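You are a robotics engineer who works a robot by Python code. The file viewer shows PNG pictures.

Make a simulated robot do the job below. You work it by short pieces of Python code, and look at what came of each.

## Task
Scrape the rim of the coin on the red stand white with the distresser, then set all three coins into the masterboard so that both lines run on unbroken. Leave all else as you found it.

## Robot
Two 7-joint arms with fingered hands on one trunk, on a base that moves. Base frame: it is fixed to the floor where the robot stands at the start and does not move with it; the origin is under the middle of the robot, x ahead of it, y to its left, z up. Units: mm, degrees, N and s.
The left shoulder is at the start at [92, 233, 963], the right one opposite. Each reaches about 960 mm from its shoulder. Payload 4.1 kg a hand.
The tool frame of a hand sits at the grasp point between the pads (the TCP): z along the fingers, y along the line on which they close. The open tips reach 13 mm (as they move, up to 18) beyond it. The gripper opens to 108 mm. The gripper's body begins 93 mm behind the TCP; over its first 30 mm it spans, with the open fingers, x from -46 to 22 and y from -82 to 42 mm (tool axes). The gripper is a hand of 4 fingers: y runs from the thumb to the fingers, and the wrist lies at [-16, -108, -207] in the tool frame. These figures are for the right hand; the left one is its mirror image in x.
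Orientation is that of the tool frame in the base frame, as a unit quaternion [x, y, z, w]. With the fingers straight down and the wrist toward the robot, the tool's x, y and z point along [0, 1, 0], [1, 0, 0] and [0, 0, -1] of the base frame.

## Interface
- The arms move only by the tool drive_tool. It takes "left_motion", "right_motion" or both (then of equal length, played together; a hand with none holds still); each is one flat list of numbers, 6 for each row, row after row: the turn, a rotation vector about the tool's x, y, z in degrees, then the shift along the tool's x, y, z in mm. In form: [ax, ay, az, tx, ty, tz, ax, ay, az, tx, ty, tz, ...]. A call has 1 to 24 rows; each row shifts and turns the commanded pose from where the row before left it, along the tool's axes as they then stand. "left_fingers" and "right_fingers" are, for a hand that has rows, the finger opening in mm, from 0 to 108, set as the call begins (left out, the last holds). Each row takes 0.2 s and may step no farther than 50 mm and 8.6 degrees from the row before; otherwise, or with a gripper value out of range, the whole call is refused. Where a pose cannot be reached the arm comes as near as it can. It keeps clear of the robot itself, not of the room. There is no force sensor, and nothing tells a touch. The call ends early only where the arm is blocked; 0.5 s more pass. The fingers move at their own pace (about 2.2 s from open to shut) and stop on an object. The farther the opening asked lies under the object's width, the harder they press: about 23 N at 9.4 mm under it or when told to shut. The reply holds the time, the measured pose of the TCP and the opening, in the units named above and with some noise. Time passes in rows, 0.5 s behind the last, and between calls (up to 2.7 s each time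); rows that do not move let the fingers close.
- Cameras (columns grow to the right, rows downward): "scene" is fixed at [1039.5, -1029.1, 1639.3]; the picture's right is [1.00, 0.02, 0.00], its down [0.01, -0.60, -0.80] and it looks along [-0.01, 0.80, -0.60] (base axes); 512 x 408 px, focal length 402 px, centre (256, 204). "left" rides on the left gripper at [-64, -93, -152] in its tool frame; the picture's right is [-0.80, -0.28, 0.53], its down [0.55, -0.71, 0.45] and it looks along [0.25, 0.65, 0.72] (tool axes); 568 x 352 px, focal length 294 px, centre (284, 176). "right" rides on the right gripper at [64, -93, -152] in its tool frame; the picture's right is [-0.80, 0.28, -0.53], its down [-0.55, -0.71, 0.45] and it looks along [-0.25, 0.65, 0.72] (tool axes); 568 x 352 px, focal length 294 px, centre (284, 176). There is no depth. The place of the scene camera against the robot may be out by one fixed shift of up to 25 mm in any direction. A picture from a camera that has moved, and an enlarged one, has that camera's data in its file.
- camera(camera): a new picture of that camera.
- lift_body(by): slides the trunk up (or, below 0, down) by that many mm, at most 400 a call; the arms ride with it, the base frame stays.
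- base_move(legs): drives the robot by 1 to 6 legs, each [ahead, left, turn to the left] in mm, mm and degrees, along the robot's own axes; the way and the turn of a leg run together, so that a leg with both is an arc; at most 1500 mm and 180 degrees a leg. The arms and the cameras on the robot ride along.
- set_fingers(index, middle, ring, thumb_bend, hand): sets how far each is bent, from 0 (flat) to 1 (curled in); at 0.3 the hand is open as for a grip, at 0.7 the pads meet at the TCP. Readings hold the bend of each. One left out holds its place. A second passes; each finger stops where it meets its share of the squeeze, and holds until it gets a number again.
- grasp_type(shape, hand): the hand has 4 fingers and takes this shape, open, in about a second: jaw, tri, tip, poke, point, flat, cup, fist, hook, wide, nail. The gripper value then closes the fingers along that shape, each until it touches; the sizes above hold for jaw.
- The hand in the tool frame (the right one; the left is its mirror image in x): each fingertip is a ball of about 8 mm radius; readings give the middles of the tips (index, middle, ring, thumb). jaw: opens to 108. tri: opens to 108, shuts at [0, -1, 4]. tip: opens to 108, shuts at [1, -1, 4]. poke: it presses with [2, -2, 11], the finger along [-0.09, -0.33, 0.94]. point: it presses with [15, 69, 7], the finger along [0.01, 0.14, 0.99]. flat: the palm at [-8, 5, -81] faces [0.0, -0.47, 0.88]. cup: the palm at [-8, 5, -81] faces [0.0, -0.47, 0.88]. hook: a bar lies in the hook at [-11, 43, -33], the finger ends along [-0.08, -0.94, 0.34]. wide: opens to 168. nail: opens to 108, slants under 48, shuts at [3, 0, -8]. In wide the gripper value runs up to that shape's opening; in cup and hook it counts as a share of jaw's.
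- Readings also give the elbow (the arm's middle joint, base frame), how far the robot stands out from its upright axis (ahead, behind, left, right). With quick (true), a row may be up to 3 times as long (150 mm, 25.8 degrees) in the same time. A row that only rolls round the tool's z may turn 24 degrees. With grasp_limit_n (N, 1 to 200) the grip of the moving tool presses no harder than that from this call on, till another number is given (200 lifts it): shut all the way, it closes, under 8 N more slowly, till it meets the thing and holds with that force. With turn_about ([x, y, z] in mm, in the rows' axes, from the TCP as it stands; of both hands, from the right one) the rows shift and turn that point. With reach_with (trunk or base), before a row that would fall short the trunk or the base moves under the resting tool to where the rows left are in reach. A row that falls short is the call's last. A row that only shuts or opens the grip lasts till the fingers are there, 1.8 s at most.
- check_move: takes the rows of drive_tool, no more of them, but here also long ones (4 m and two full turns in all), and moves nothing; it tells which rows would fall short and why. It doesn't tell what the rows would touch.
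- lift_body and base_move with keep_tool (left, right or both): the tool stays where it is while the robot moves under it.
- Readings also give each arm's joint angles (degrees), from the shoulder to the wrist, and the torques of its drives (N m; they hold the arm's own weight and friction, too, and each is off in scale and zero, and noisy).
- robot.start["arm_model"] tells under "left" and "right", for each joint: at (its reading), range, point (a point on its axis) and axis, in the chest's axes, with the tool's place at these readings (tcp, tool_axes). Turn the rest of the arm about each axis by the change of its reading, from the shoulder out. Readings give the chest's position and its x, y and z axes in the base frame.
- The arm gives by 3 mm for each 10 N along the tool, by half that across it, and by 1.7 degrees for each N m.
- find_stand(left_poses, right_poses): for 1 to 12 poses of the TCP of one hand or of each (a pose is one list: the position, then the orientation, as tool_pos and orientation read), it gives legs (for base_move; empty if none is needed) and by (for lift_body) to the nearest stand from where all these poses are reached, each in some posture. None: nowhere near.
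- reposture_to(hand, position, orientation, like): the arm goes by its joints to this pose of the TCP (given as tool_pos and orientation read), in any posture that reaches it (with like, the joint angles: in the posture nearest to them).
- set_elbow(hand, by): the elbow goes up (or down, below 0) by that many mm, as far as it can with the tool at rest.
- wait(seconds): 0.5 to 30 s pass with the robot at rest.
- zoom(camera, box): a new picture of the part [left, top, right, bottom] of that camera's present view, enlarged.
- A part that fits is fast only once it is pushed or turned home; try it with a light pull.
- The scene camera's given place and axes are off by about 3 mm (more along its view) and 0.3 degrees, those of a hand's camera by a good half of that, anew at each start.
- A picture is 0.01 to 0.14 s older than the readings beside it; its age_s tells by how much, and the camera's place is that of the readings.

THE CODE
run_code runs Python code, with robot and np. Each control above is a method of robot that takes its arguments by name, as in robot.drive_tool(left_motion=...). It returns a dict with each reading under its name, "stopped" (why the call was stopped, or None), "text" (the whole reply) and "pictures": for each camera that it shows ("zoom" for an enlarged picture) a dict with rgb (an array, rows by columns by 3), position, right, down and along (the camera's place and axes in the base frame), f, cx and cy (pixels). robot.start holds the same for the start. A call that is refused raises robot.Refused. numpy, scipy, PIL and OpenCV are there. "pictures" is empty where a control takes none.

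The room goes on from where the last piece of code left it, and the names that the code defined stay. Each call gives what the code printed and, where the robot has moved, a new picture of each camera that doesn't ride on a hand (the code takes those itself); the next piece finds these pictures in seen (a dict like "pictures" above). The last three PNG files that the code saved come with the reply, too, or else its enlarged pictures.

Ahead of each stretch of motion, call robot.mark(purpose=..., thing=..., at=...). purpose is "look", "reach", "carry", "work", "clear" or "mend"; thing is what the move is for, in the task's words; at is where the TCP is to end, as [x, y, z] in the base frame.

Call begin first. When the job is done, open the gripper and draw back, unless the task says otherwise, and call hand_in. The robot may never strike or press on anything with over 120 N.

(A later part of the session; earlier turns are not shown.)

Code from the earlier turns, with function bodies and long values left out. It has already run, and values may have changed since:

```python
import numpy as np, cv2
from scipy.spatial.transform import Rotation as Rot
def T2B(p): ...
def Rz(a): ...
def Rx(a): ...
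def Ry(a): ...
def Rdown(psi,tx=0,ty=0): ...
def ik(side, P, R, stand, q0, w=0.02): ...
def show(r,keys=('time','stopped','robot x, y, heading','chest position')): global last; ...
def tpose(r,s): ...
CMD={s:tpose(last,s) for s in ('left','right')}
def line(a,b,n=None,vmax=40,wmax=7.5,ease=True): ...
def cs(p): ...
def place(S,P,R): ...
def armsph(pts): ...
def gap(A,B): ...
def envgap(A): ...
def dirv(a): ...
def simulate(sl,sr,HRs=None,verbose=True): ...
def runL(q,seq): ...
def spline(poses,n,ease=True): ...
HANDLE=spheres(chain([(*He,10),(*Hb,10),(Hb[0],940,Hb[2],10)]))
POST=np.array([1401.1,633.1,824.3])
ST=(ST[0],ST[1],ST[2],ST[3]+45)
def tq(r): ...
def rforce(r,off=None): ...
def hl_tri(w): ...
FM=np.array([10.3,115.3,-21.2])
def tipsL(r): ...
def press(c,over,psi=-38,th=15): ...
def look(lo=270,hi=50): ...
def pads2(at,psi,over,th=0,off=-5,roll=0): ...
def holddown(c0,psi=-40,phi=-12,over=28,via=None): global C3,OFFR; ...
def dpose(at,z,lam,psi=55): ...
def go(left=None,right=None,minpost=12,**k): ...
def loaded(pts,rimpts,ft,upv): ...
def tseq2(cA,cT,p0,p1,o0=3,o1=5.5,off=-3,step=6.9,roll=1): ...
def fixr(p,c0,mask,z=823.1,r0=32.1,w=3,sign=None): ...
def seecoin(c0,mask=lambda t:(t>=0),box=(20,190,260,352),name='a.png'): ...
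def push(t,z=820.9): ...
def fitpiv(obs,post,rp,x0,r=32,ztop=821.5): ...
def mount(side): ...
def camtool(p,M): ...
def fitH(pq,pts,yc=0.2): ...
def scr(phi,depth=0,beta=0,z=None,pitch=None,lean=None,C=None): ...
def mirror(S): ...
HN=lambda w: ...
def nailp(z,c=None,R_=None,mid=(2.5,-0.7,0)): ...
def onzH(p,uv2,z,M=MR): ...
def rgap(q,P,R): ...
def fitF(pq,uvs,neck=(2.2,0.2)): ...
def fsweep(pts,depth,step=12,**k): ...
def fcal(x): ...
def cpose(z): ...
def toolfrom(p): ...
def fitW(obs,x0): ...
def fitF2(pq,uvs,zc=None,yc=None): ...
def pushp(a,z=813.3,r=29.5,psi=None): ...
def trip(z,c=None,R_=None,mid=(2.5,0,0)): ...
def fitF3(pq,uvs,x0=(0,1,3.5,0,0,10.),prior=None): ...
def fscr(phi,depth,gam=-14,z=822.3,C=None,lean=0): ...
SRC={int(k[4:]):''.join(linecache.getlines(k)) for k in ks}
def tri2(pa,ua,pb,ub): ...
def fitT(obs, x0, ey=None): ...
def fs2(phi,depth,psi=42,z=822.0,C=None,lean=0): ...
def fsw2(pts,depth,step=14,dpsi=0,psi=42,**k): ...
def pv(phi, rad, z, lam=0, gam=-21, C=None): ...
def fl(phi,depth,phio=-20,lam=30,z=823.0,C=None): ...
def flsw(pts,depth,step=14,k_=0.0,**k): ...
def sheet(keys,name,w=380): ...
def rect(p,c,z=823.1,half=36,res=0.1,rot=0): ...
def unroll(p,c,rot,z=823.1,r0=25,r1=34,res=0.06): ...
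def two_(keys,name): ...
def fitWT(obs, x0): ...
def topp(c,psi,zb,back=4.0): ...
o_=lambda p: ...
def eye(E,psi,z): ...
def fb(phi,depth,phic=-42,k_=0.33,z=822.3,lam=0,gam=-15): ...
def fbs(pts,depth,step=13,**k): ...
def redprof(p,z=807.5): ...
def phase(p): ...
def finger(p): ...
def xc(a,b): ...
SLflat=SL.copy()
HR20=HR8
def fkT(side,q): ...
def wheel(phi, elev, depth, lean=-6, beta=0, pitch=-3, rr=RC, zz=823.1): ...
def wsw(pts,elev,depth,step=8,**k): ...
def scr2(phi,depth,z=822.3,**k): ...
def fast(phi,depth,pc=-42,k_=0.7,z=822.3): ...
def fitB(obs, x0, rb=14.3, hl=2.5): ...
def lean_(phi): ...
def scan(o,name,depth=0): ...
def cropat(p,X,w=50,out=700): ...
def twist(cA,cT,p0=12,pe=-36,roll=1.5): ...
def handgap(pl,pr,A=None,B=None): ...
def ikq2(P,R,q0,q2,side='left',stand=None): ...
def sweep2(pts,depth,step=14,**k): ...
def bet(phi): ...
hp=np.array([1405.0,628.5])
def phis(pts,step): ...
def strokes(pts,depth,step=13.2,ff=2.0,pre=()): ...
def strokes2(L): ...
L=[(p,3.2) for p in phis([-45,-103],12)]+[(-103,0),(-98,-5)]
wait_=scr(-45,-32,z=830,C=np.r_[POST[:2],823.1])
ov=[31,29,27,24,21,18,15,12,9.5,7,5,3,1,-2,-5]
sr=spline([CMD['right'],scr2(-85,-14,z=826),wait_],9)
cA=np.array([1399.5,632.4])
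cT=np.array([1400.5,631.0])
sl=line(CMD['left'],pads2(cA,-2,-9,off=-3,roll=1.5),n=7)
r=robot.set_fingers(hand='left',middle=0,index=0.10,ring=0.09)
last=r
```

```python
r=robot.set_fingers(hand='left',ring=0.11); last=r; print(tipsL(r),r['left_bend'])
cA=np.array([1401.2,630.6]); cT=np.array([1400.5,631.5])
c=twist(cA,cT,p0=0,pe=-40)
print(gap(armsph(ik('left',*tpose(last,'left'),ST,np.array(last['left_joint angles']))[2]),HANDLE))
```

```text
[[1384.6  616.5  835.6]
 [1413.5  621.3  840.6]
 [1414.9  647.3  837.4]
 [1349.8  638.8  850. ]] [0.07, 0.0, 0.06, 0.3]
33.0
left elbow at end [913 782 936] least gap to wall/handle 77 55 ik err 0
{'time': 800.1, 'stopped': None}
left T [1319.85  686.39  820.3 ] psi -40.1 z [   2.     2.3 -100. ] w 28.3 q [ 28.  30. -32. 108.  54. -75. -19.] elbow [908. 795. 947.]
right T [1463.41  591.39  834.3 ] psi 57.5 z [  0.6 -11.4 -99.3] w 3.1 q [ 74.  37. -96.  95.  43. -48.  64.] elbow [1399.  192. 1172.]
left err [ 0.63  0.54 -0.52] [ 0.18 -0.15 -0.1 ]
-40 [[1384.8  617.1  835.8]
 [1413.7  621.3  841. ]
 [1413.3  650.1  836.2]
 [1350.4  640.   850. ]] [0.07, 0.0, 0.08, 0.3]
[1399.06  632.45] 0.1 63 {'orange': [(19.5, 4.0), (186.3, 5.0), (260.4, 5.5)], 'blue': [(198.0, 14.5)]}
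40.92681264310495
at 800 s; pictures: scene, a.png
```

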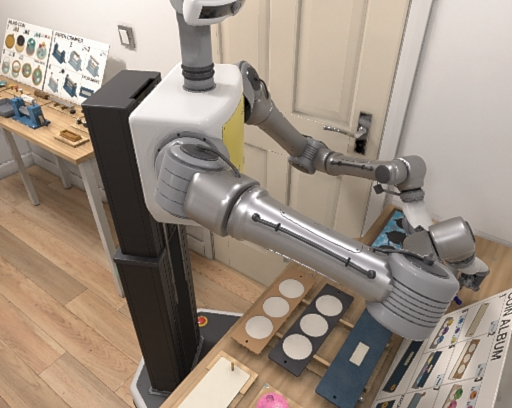

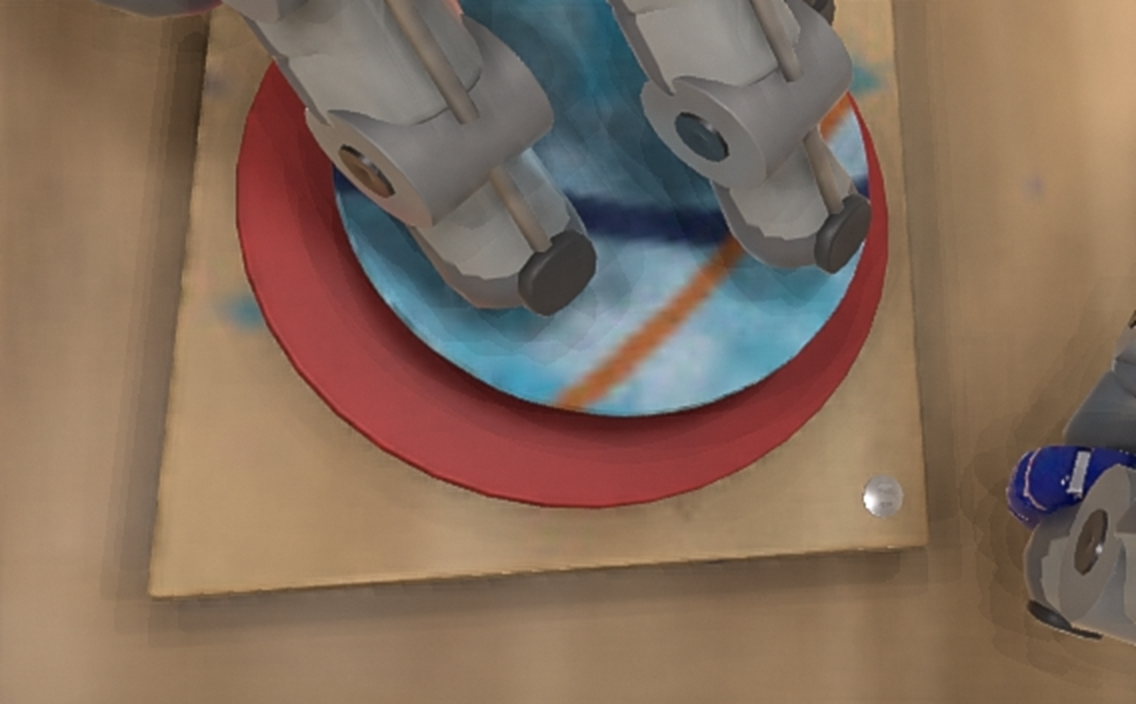

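```python
cA=np.array([1399.5,632.4]); cT=np.array([1401.0,631.5])
def twist(cA,cT,p0=12,pe=-36,roll=1.5):
    h=pads2(cA,p0,-4,off=-3,roll=roll)
    sl=line(CMD['left'],h,wmax=15)+line(h,pads2(cA,p0,3.2,off=-3,roll=roll),n=2)+[pads2(cA,p0,3.4,off=-3,roll=roll)]+tseq2(cA,cT,p0,pe,3.6,4.8,step=12,roll=roll)+[pads2(cT,pe,o_,off=-3,roll=roll) for o_ in (3.5,1,-2,-6)]
    print(simulate(sl,[CMD['right']],HR20,verbose=False)[:,0].min().round())
    r=go(left=sl,quick=True,mingap=45); print(pe,tipsL(r),r['left_bend'])
    return seecoin((1400.5,633),mask=lambda t:(t>190)|(t<40),box=(40,140,280,289))
c=twist(cA,cT,p0=1,pe=-36)
print(gap(armsph(ik('left',*tpose(last,'left'),ST,np.array(last['left_joint angles']))[2]),HANDLE))
```

```text
33.0
left elbow at end [907 782 934] least gap to wall/handle 77 59 ik err 0
{'time': 803.6, 'stopped': None}
left T [1316.77  680.63  820.4 ] psi -35.9 z [   1.6    1.8 -100. ] w 27.6 q [ 27.  30. -33. 110.  50. -74. -14.] elbow [907. 796. 943.]
right T [1463.41  591.39  834.4 ] psi 57.5 z [  0.6 -11.4 -99.3] w 3.1 q [ 74.  37. -96.  95.  43. -48.  64.] elbow [1399.  192. 1172.]
left err [ 0.64  0.58 -0.42] [-0.17 -0.02  0.08]
-36 [[1385.1  615.9  835.5]
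 [1415.2  622.7  841.3]
 [1411.7  651.7  834.8]
 [1350.6  636.8  850.3]] [0.08, 0.0, 0.08, 0.31]
[1399.45  632.34] 0.09 55 {'orange': [(223.2, 5.0)], 'blue': [(199.6, 1.5), (317.3, 9.0)]}
44.51528157097739
at 804 s; pictures: scene, a.png
```

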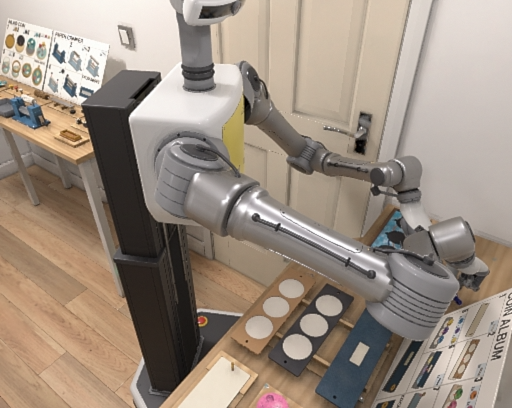

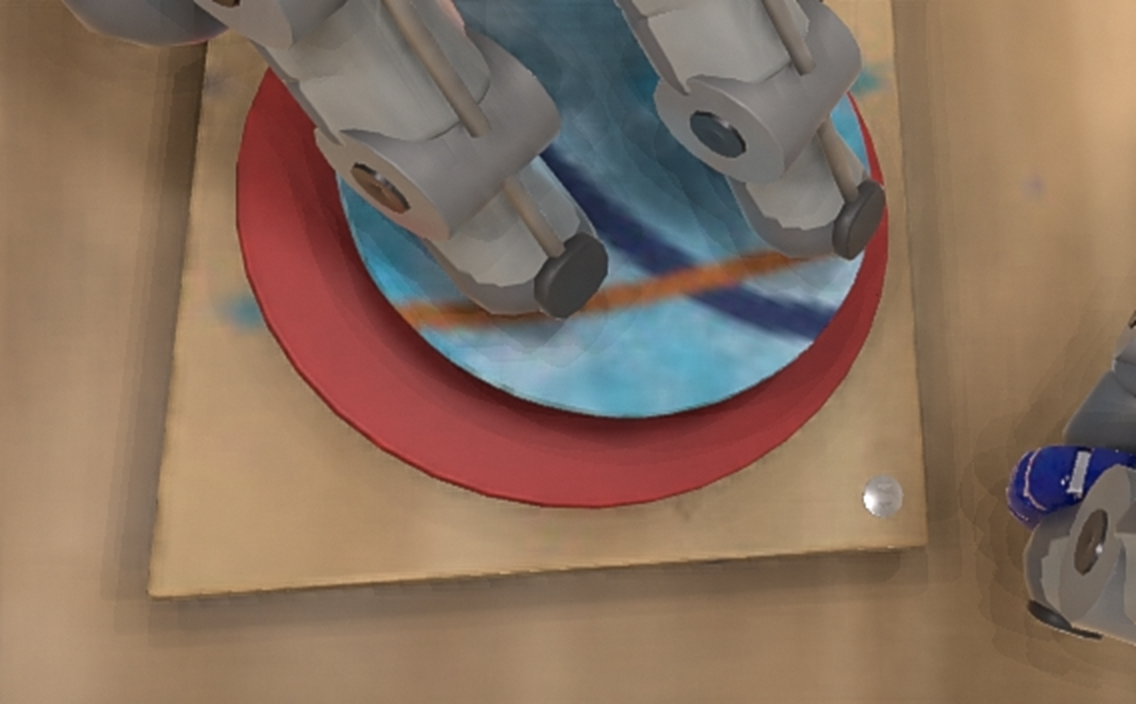

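```python
robot.mark(purpose='reach',thing='coin on the red stand',at=list(T2B(press([1401.5,631.5],31,-40,th=16)[0])))
r=robot.set_elbow(hand='left',by=-45); show(r)
r=robot.grasp_type(hand='left',shape='flat'); last=r
c0=np.array([1399.2,632.6]); hp=np.array([1401.8,631.0]); C3=np.array([1403.0,630.0,823.1])
sl=line(CMD['left'],press(c0,-3,-40,th=16),n=3)+[press(c0,2,-40,th=16)]+line(press(c0,2,-40,th=16),press(hp,31,-40,th=16),n=5)
sr=spline([CMD['right'],scr2(-20,-7,z=823.5)],9)
robot.mark(purpose='reach',thing='rim of the coin on the red stand',at=list(T2B(sr[-1][0])))
r=go(left=sl,right=sr); print(tipsL(r),r['left_bend']); OFFR=tq(r)
c=look(lo=235,hi=45)
```

```text
{'time': 804.6, 'stopped': None, 'robot x, y, heading': [869.5, -219.1, -7.3], 'chest position': [874.7, -218.6, 1230.7]}
left T [1317.08  680.36  820.3 ] psi -35.9 z [   1.6    1.8 -100. ] w 27.6 q [ 23.  17. -21. 108.  43. -86. -24.] elbow [919. 721. 905.]
right T [1463.55  591.37  834.2 ] psi 57.5 z [  0.6 -11.4 -99.3] w 3.1 q [ 74.  37. -96.  95.  43. -48.  64.] elbow [1399.  192. 1172.]
least gap hands 40.0 right to wall/poster 99.0 54.0 right elbow z 1172.0
left elbow at end [951 745 928] least gap to wall/handle 106 79 ik err 0
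{'time': 808.7, 'stopped': None}
left T [1303.4   700.08  822.8 ] psi -40.0 z [-12.3  13.  -98.4] w 0.1 q [ 28.  20. -23. 105.  44. -94. -25.] elbow [939. 742. 923.]
right T [1455.55  625.43  825.6 ] psi 82.6 z [  5.2  -9.4 -99.4] w 3.1 q [  80.   33. -104.   87.   62.  -29.   33.] elbow [1398.  231. 1201.]
left err [ 2.87 -2.06 12.4 ] [-2.82 -5.12 -0.31]
right err [1.15 1.32 0.09] [-0.02 -0.12 -0.11]
[[1381.8  616.3  837.1]
 [1403.1  629.4  828.9]
 [1408.7  658.7  830.6]
 [1337.6  651.1  842.7]] [0.0, 0.0, 0.0, 0.3]
[1403.1  629.4  828.9] [[2.8, 0.2, 1.6], [-0.9, -14.9, 3.8]] F [0. 0.]
coin [1402.51  630.05   31.92] 0.03 {'orange': [(221.8, 5.5), (344.2, 6.0)], 'blue': [(212.7, 7.0), (317.4, 9.5)]}
notch [1440.68  616.48  822.66] 40.5 phi -19.6
at 809 s; pictures: scene, a.png, r.png
```

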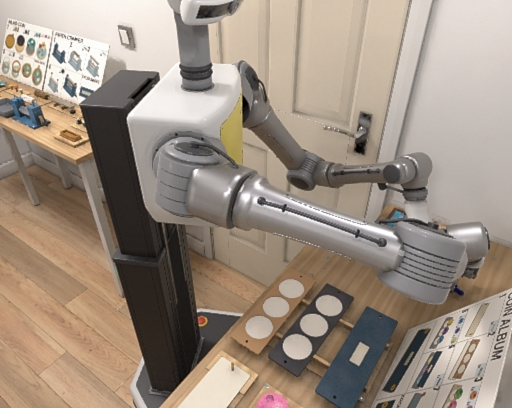

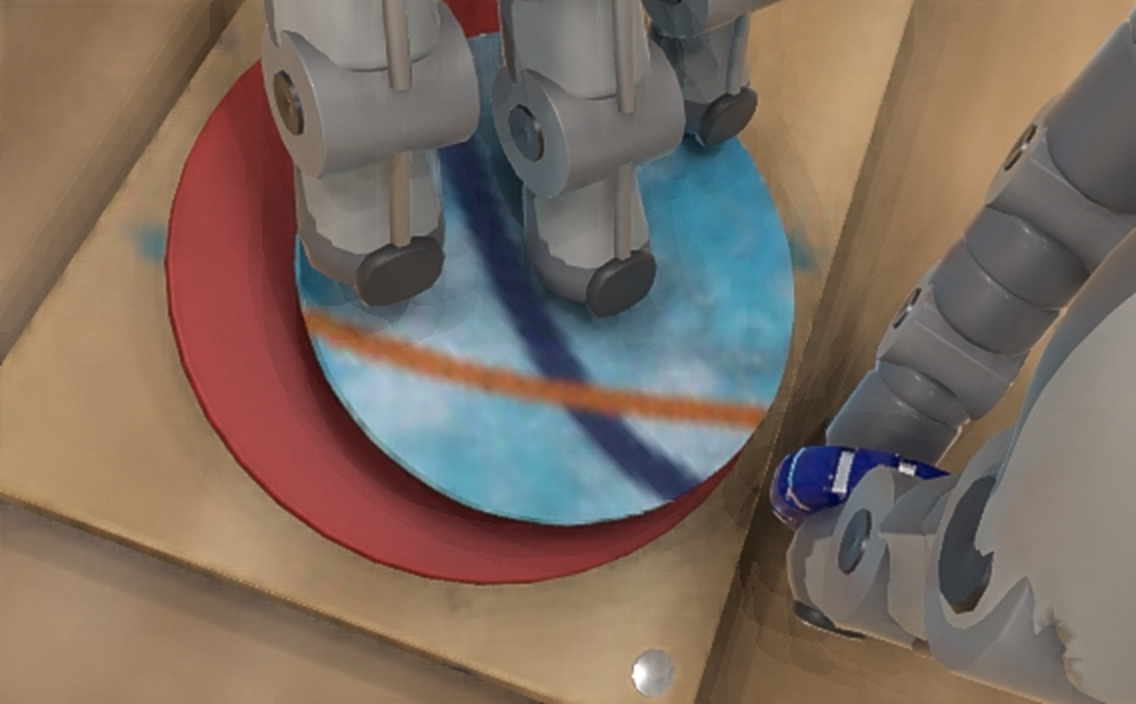

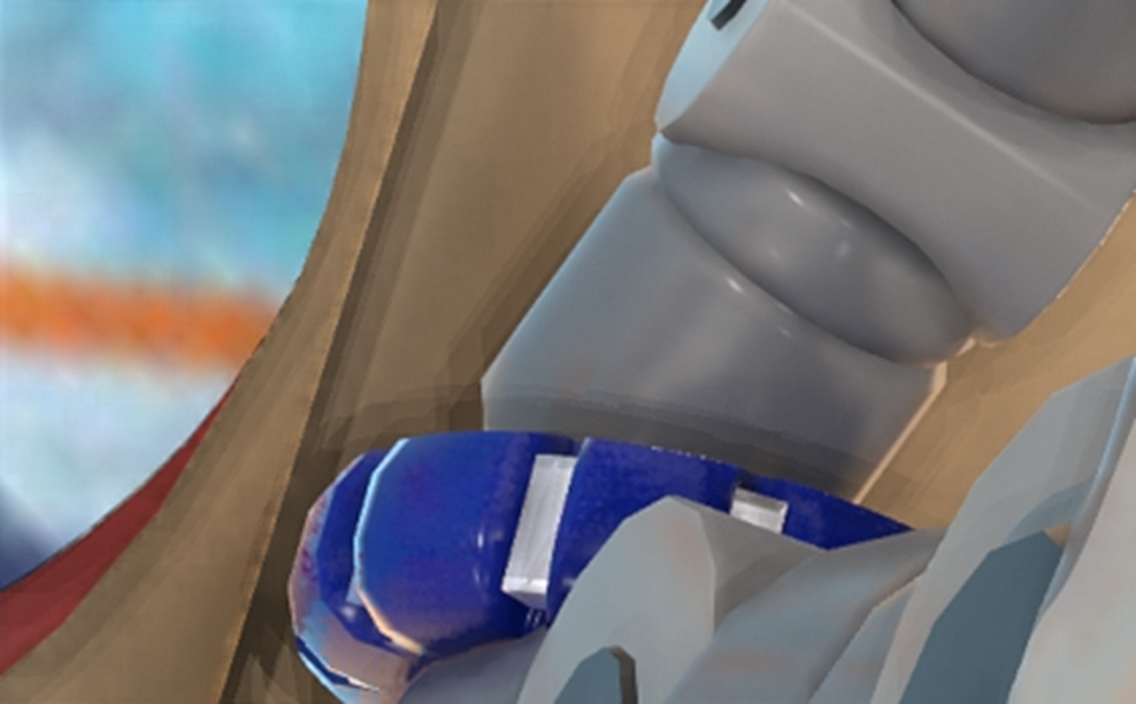

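```python
C3=np.array([1402.2,630.7,823.1])
L=[(-6,-5),(10,-2.5),(18,0),(18,2.3)]+[(p,3.3) for p in phis([18,-102],13.4)]+[(p,2.7) for p in phis([-102,-25],13)]; print(len(L))
r=strokes2(L); c=look(lo=235,hi=45)
```

```text
19
least gap hands 13.0 right to wall/poster 77.0 48.0 right elbow z 1055.0
{'time': 813.0, 'stopped': None}
left T [1306.75  698.74  824.  ] psi -40.1 z [-11.7  12.3 -98.6] w 0.1 q [ 28.  20. -23. 105.  44. -94. -25.] elbow [939. 742. 923.]
right T [1445.56  623.9   825.8 ] psi 76.2 z [  4.3 -10.  -99.4] w 3.1 q [  79.   33. -103.   90.   54.  -33.   46.] elbow [1397.  231. 1193.]
left err [ 6.22 -3.4  13.6 ] [-3.24 -5.51 -0.3 ]
right err [ 1.14 -0.13  0.82] [-0.05 -0.22  0.02]
[1404.4  630.6  827. ] [[2.5, -1.5, 1.2], [0.1, -15.0, 4.2]] F [-3.4 -2.2]
coin [1401.94  629.95   31.75] 0.05 {'orange': [(219.1, 5.0), (341.8, 6.0)], 'blue': [(206.5, 2.0), (315.1, 10.5)]}
notch [1429.8   616.64  822.83] 30.9 phi -25.5
at 813 s; pictures: scene, a.png, r.png
```

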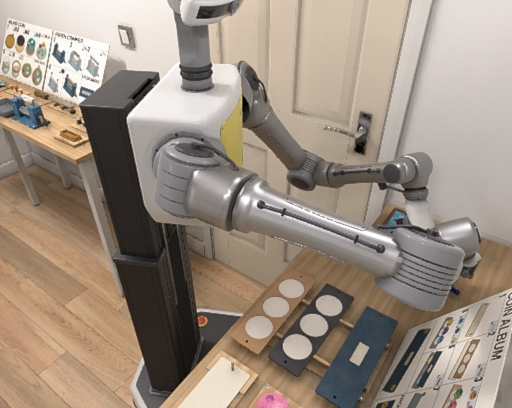

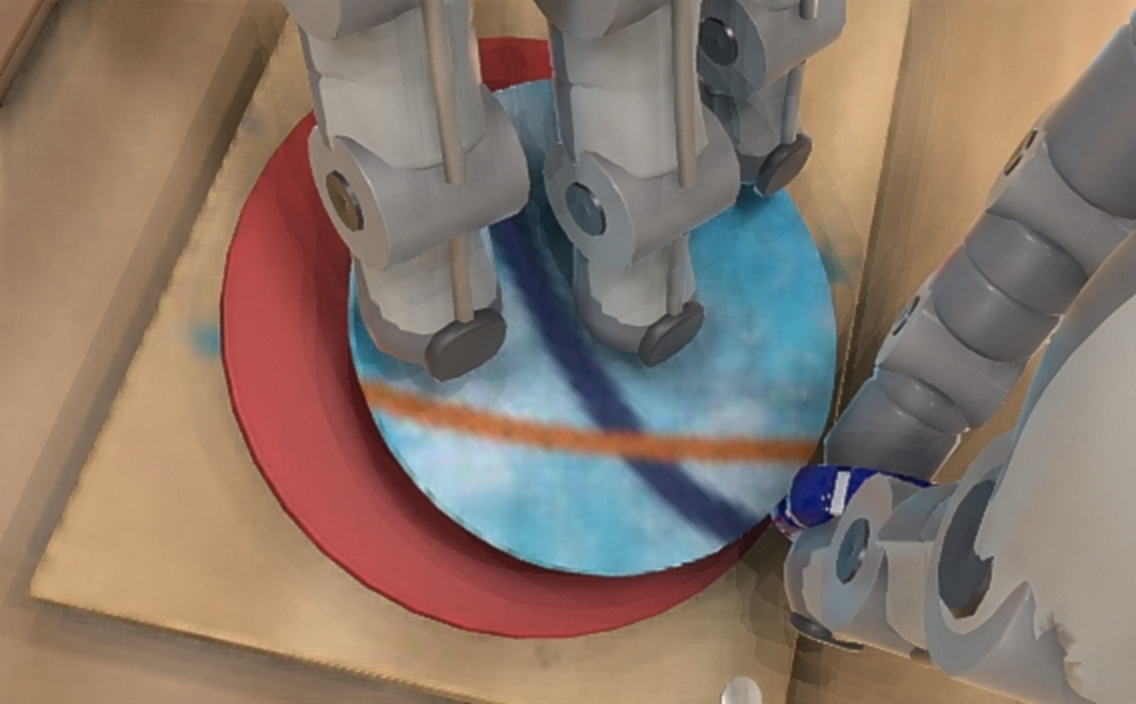

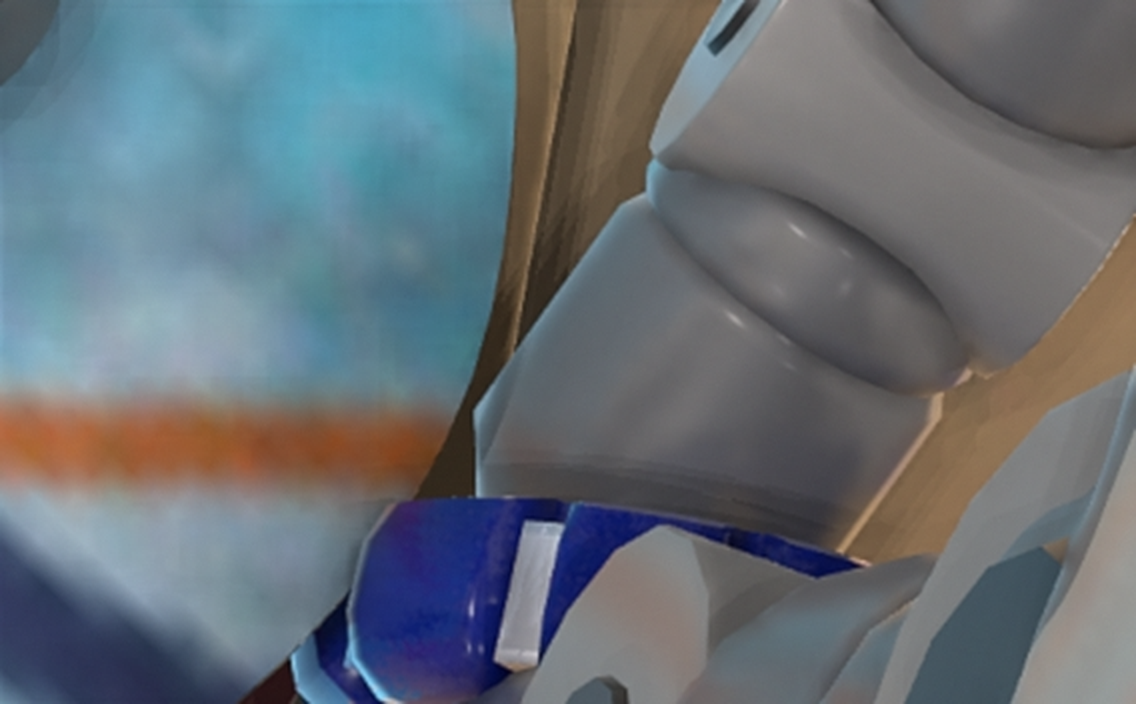

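```python
C3=np.array([1401.8,630.5,823.1])
L=[(p,2.8) for p in phis([-25,18],14.4)]+[(p,3.5) for p in phis([18,-102],13.4)]+[(p,2.9) for p in phis([-102,14],13)]+[(p,3.4) for p in phis([14,-25],13)]; print(len(L))
r=strokes2(L); c=look(lo=235,hi=45)
```

```text
24
least gap hands 13.0 right to wall/poster 80.0 46.0 right elbow z 1056.0
{'time': 818.4, 'stopped': None}
left T [1304.46  699.96  825.8 ] psi -40.2 z [-11.8  12.7 -98.5] w 0.1 q [ 28.  20. -23. 105.  44. -94. -25.] elbow [937. 743. 920.]
right T [1444.34  623.55  827.  ] psi 76.1 z [  4.8 -10.7 -99.3] w 2.5 q [  81.   32. -106.   90.   53.  -31.   49.] elbow [1396.  239. 1207.]
left err [ 3.93 -2.18 15.4 ] [-3.01 -5.42 -0.43]
right err [ 0.96 -0.57  2.02] [-0.46 -0.54 -0.13]
[1402.   633.   828.2] [[2.5, -1.5, 1.2], [0.1, -15.0, 4.2]] F [-2.3 -0. ]
coin [1401.09  631.65   31.89] 0.03 {'orange': [(216.0, 5.5), (338.2, 6.0)], 'blue': [(209.0, 3.5), (311.6, 9.5)]}
notch [1428.58  616.31  824.  ] 31.5 phi -29.2
at 818 s; pictures: scene, a.png, r.png
```

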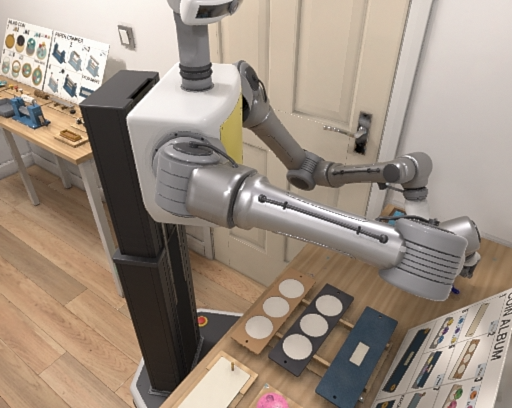

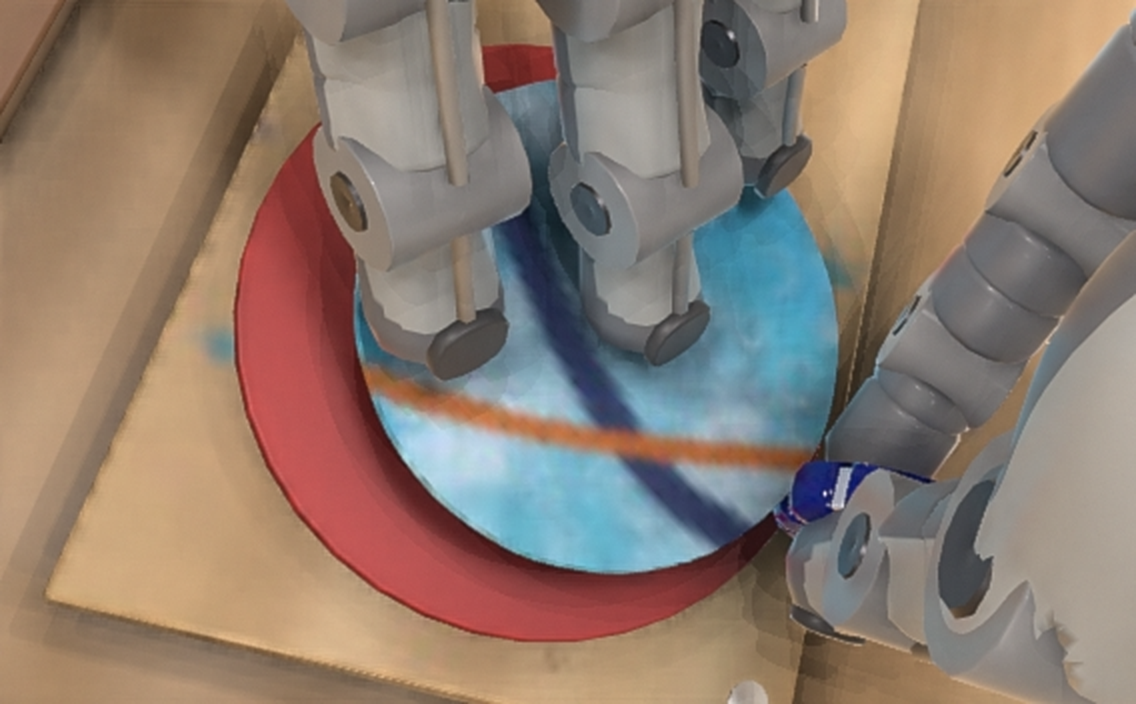

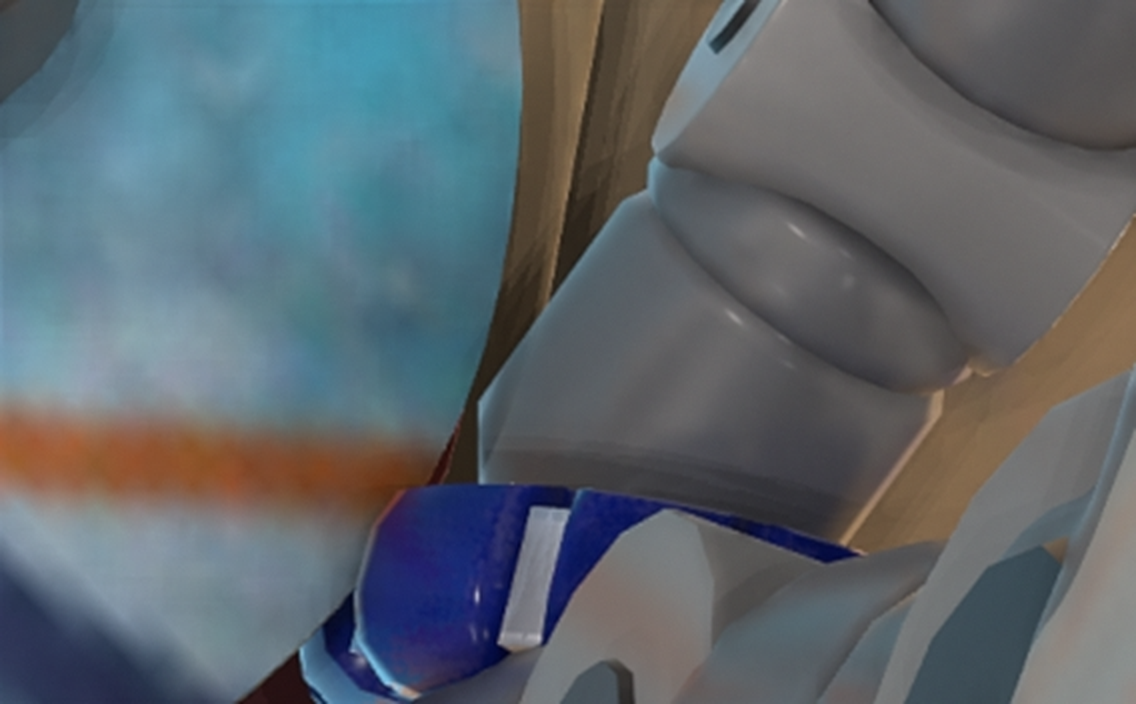

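```python
C3=np.array([1401.1,631.6,823.1])
g=scr2(-27,3.8,z=821.8,beta=bet(-27)); tdir=dirv(63)[:2]
sl=[press(hp+a*tdir,31,-40,th=16) for a in (0,4,7,0,-7,0,7,0,-5,0)]
robot.mark(purpose='work',thing='rim of the coin on the red stand',at=list(T2B(g[0])))
r=go(left=sl,right=[g]); print(tipsL(r)[1],rforce(r)[0])
c=look(lo=235,hi=45)
```

```text
left elbow at end [952 743 927] least gap to wall/handle 105 85 ik err 0
{'time': 820.9, 'stopped': None}
left T [1303.82  700.    825.1 ] psi -40.2 z [-11.2  12.4 -98.6] w 0.1 q [ 28.  20. -23. 105.  45. -94. -25.] elbow [939. 742. 923.]
right T [1443.9   623.13  825.1 ] psi 74.1 z [  4.2 -10.6 -99.3] w 2.5 q [  80.   33. -105.   90.   51.  -33.   52.] elbow [1402.  230. 1202.]
left err [ 3.29 -2.13 14.7 ] [-3.19 -5.74 -0.46]
right err [ 1.78 -0.84  1.29] [-0.35 -0.39 -0.21]
[1400.7  633.   829. ] [-4.   1.6]
[1400.7  633.   829. ] [[2.5, -1.5, 1.2], [0.1, -15.0, 4.2]] F [-4.   1.6]
coin [1401.08  631.7    32.02] 0.03 {'orange': [(216.4, 5.5), (338.4, 6.0)], 'blue': [(209.1, 4.5), (311.8, 11.0)]}
notch [1427.89  616.45  822.12] 30.8 phi -29.6
at 821 s; pictures: scene, a.png, r.png
```

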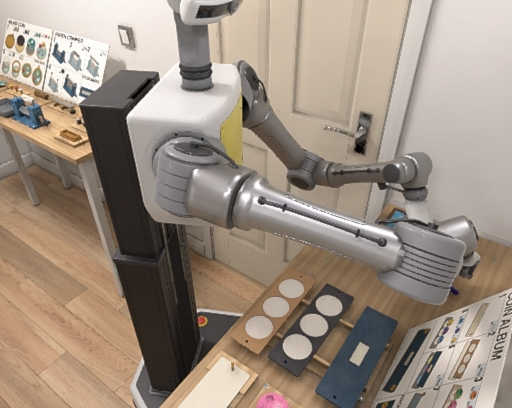

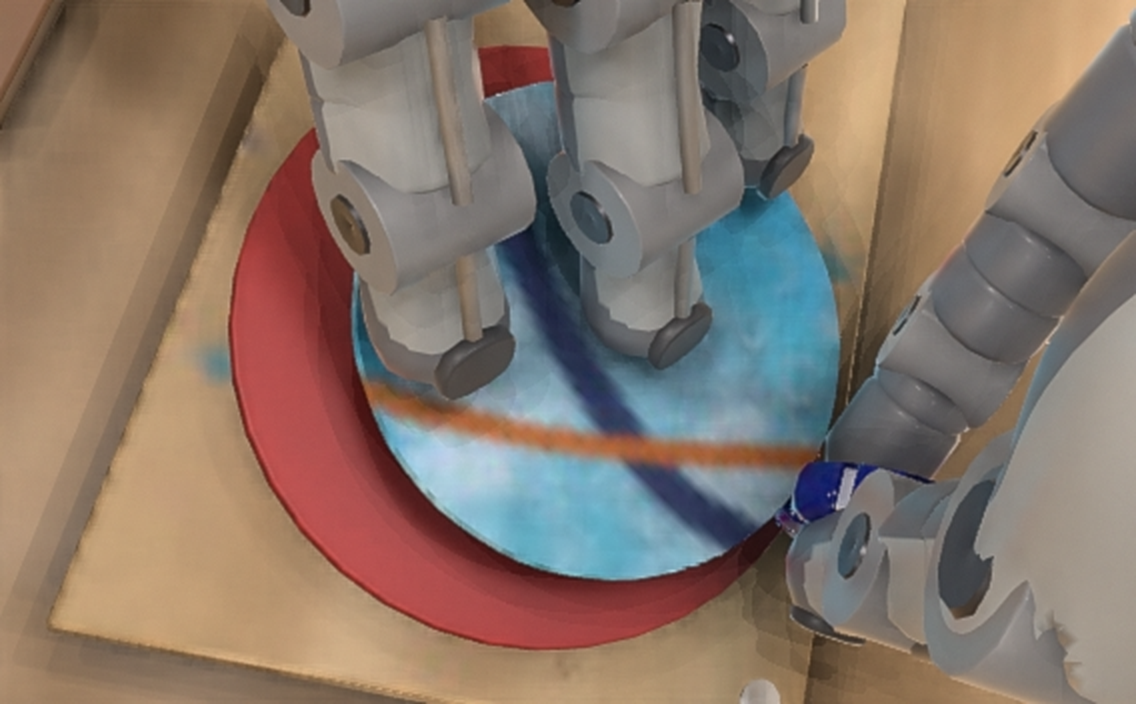

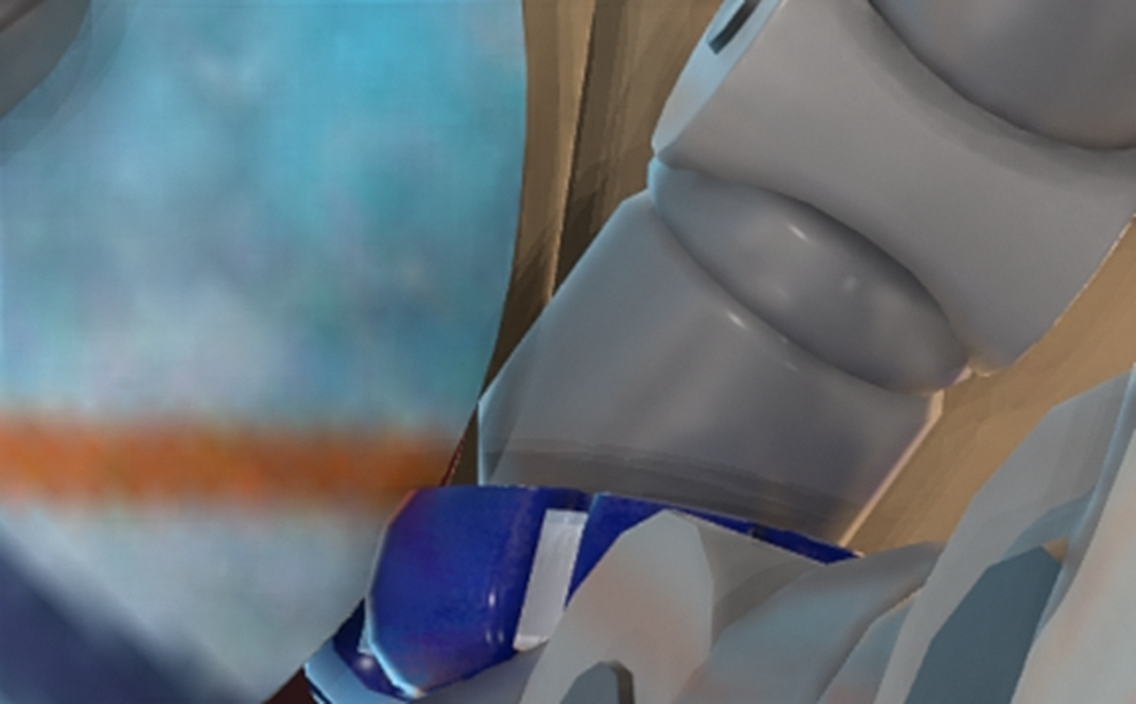

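```python
L=[(p,3.7) for p in phis([-27,-102],12.6)]+[(-102,0),(-100,-6)]
r=strokes2(L); print(r['right_fingertips'],tipsL(r)[1])
c=look(lo=250,hi=50)
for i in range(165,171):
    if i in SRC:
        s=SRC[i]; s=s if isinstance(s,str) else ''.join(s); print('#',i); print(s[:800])
```

```text
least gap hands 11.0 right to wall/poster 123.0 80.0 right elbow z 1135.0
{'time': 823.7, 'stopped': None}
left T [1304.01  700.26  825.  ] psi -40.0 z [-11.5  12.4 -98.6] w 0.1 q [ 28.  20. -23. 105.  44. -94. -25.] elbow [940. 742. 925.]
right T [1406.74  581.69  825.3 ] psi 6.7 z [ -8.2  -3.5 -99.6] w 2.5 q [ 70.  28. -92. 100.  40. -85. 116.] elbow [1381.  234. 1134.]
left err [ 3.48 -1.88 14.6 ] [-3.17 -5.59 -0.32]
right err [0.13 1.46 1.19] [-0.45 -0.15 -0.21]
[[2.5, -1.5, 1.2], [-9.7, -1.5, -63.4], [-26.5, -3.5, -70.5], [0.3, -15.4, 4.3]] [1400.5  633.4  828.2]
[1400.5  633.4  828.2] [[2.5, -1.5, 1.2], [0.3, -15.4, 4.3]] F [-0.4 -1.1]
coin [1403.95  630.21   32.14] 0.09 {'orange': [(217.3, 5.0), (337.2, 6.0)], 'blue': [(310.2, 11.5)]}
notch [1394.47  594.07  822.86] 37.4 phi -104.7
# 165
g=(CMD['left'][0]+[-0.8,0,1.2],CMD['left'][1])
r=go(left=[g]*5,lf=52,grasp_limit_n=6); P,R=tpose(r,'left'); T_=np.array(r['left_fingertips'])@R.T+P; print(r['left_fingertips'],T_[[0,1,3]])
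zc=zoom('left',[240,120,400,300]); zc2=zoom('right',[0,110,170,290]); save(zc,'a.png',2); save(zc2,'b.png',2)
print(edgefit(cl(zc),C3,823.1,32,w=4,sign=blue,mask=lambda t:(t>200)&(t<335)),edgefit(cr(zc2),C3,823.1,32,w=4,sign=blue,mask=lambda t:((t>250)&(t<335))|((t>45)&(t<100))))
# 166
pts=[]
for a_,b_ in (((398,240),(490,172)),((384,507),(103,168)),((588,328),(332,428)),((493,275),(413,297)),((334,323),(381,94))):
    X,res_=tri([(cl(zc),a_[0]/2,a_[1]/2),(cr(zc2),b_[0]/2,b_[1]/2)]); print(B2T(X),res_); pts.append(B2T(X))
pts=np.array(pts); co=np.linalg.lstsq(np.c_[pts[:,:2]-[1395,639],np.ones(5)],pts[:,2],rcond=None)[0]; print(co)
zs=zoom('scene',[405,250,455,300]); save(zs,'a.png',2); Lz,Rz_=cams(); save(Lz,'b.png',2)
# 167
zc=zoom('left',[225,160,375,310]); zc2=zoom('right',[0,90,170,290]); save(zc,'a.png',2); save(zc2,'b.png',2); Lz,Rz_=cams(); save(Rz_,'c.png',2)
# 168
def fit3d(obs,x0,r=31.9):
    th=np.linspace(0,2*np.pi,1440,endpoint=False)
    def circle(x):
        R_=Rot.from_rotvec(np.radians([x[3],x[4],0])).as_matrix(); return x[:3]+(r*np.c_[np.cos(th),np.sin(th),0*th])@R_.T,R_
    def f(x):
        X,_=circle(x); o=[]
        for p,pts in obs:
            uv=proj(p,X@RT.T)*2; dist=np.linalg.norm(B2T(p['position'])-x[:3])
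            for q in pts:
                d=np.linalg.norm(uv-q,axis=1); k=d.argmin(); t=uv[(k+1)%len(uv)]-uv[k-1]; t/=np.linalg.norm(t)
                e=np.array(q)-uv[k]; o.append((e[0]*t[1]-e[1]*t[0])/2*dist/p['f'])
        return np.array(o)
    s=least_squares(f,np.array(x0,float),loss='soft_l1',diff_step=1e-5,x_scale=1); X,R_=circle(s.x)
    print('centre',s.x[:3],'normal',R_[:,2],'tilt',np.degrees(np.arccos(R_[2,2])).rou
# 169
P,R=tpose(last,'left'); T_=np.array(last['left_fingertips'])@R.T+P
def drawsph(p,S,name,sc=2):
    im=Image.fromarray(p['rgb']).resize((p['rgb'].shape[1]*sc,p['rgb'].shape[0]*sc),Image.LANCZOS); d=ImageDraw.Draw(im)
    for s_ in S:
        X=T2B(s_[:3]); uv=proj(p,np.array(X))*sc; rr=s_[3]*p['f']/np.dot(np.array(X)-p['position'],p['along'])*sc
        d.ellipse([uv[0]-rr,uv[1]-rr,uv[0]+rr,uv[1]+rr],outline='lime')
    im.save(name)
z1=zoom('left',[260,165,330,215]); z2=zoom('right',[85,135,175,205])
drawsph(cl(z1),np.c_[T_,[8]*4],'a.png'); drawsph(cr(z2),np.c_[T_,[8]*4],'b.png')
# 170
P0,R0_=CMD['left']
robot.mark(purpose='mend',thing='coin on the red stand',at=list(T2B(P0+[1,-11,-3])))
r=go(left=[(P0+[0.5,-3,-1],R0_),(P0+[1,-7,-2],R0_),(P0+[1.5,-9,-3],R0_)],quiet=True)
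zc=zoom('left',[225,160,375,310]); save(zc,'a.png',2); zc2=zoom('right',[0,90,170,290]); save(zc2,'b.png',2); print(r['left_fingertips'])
at 824 s; pictures: scene, a.png, r.png
```

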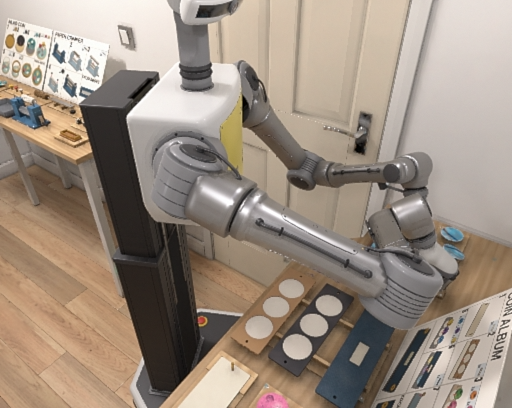

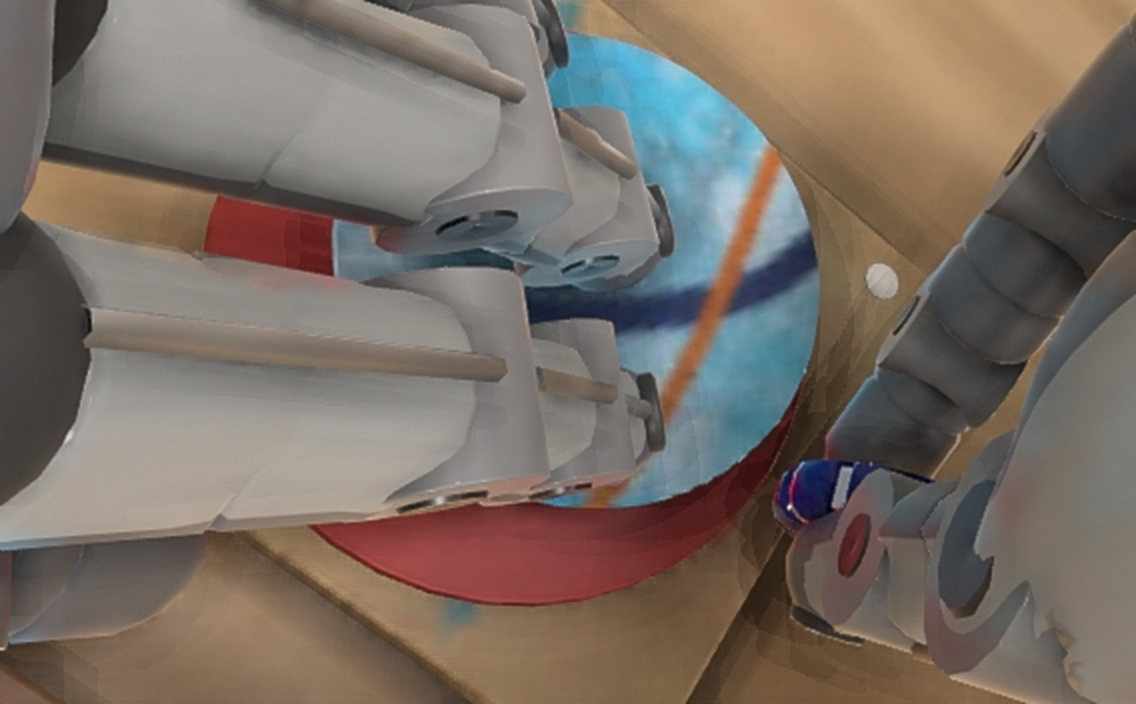

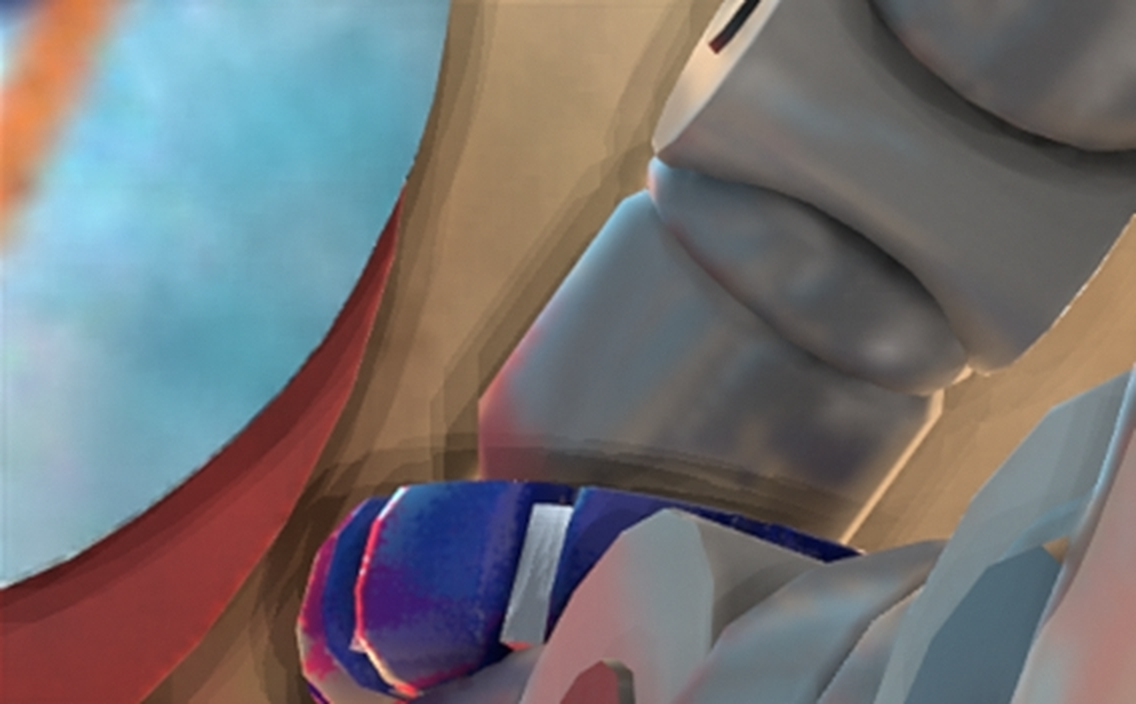

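```python
DCN=np.array([-2.3,-7.5,3.8])
def lrim(c,psi,zc,mid=(1.0,0,3.5)):
    R_=Rdown(psi); return np.r_[c[:2],zc]-R_@np.array(mid),R_
def rwheel(c,zc,phi,depth,lean=36,beta=0):
    # disc upright, its plane through the coin's axis, touching the rim at phi
    R_=Rdown(phi+90+beta)@Ry(lean)@Rz(13)@Rx(8)
    p=np.r_[np.array(c[:2])+(32.1+14.3-depth)*dirv(phi)[:2],zc]
    return p-R_@DCN,R_
print((Rdown(0)@Rz(13)@Rx(8))@Rot.from_rotvec(np.radians([-10,0,-12])).as_matrix())
SL=hl_tri(63); cP=np.array([1401.,633.])
for psl in (10,0,-15,-30):
  for ln in (36,45,55):
    for be in (0,15,30):
        pl=lrim(cP,psl,838); prs=[rwheel(cP,838,psl-90+d,0,ln,be) for d in (-15,0,15)]
        g=[round(handgap(pl,p_,A=SL)) for p_ in prs]; ev=[np.round(envgap(place(HR20,*p_))[1]) for p_ in prs]; fl=min((place(HR20,*p_)[:,2]-place(HR20,*p_)[:,3]).min() for p_ in prs)
        if psl in (0,-15) : print(psl,ln,be,g,ev,round(fl))
SL=SLflat
```

```text
[[ 0.02  1.    0.04]
 [ 1.   -0.02  0.01]
 [ 0.01  0.04 -1.  ]]
0 36 0 [-7, 13, 13] [np.float64(57.0), np.float64(47.0), np.float64(40.0)] 826
0 36 15 [3, 19, 9] [np.float64(52.0), np.float64(48.0), np.float64(22.0)] 826
0 36 30 [16, 11, -1] [np.float64(55.0), np.float64(29.0), np.float64(6.0)] 826
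0 45 0 [-4, 23, 13] [np.float64(48.0), np.float64(38.0), np.float64(21.0)] 827
0 45 15 [16, 19, 9] [np.float64(43.0), np.float64(30.0), np.float64(-1.0)] 827
0 45 30 [23, 12, 1] [np.float64(41.0), np.float64(6.0), np.float64(-24.0)] 827
0 55 0 [17, 23, 12] [np.float64(40.0), np.float64(29.0), np.float64(2.0)] 822
0 55 15 [29, 19, 9] [np.float64(34.0), np.float64(12.0), np.float64(-24.0)] 822
0 55 30 [24, 13, 2] [np.float64(23.0), np.float64(-17.0), np.float64(-48.0)] 822
-15 36 0 [-7, 13, 13] [np.float64(81.0), np.float64(57.0), np.float64(47.0)] 826
-15 36 15 [3, 19, 9] [np.float64(66.0), np.float64(52.0), np.float64(48.0)] 826
-15 36 30 [16, 11, -1] [np.float64(60.0), np.float64(55.0), np.float64(29.0)] 826
-15 45 0 [-4, 23, 13] [np.float64(75.0), np.float64(48.0), np.float64(38.0)] 827
-15 45 15 [16, 19, 9] [np.float64(58.0), np.float64(43.0), np.float64(30.0)] 827
-15 45 30 [23, 12, 1] [np.float64(51.0), np.float64(41.0), np.float64(6.0)] 827
-15 55 0 [17, 23, 12] [np.float64(68.0), np.float64(40.0), np.float64(29.0)] 822
-15 55 15 [29, 19, 9] [np.float64(50.0), np.float64(34.0), np.float64(12.0)] 822
-15 55 30 [24, 13, 2] [np.float64(42.0), np.float64(23.0), np.float64(-17.0)] 822
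at 824 s; pictures: none, as the robot has not moved
```

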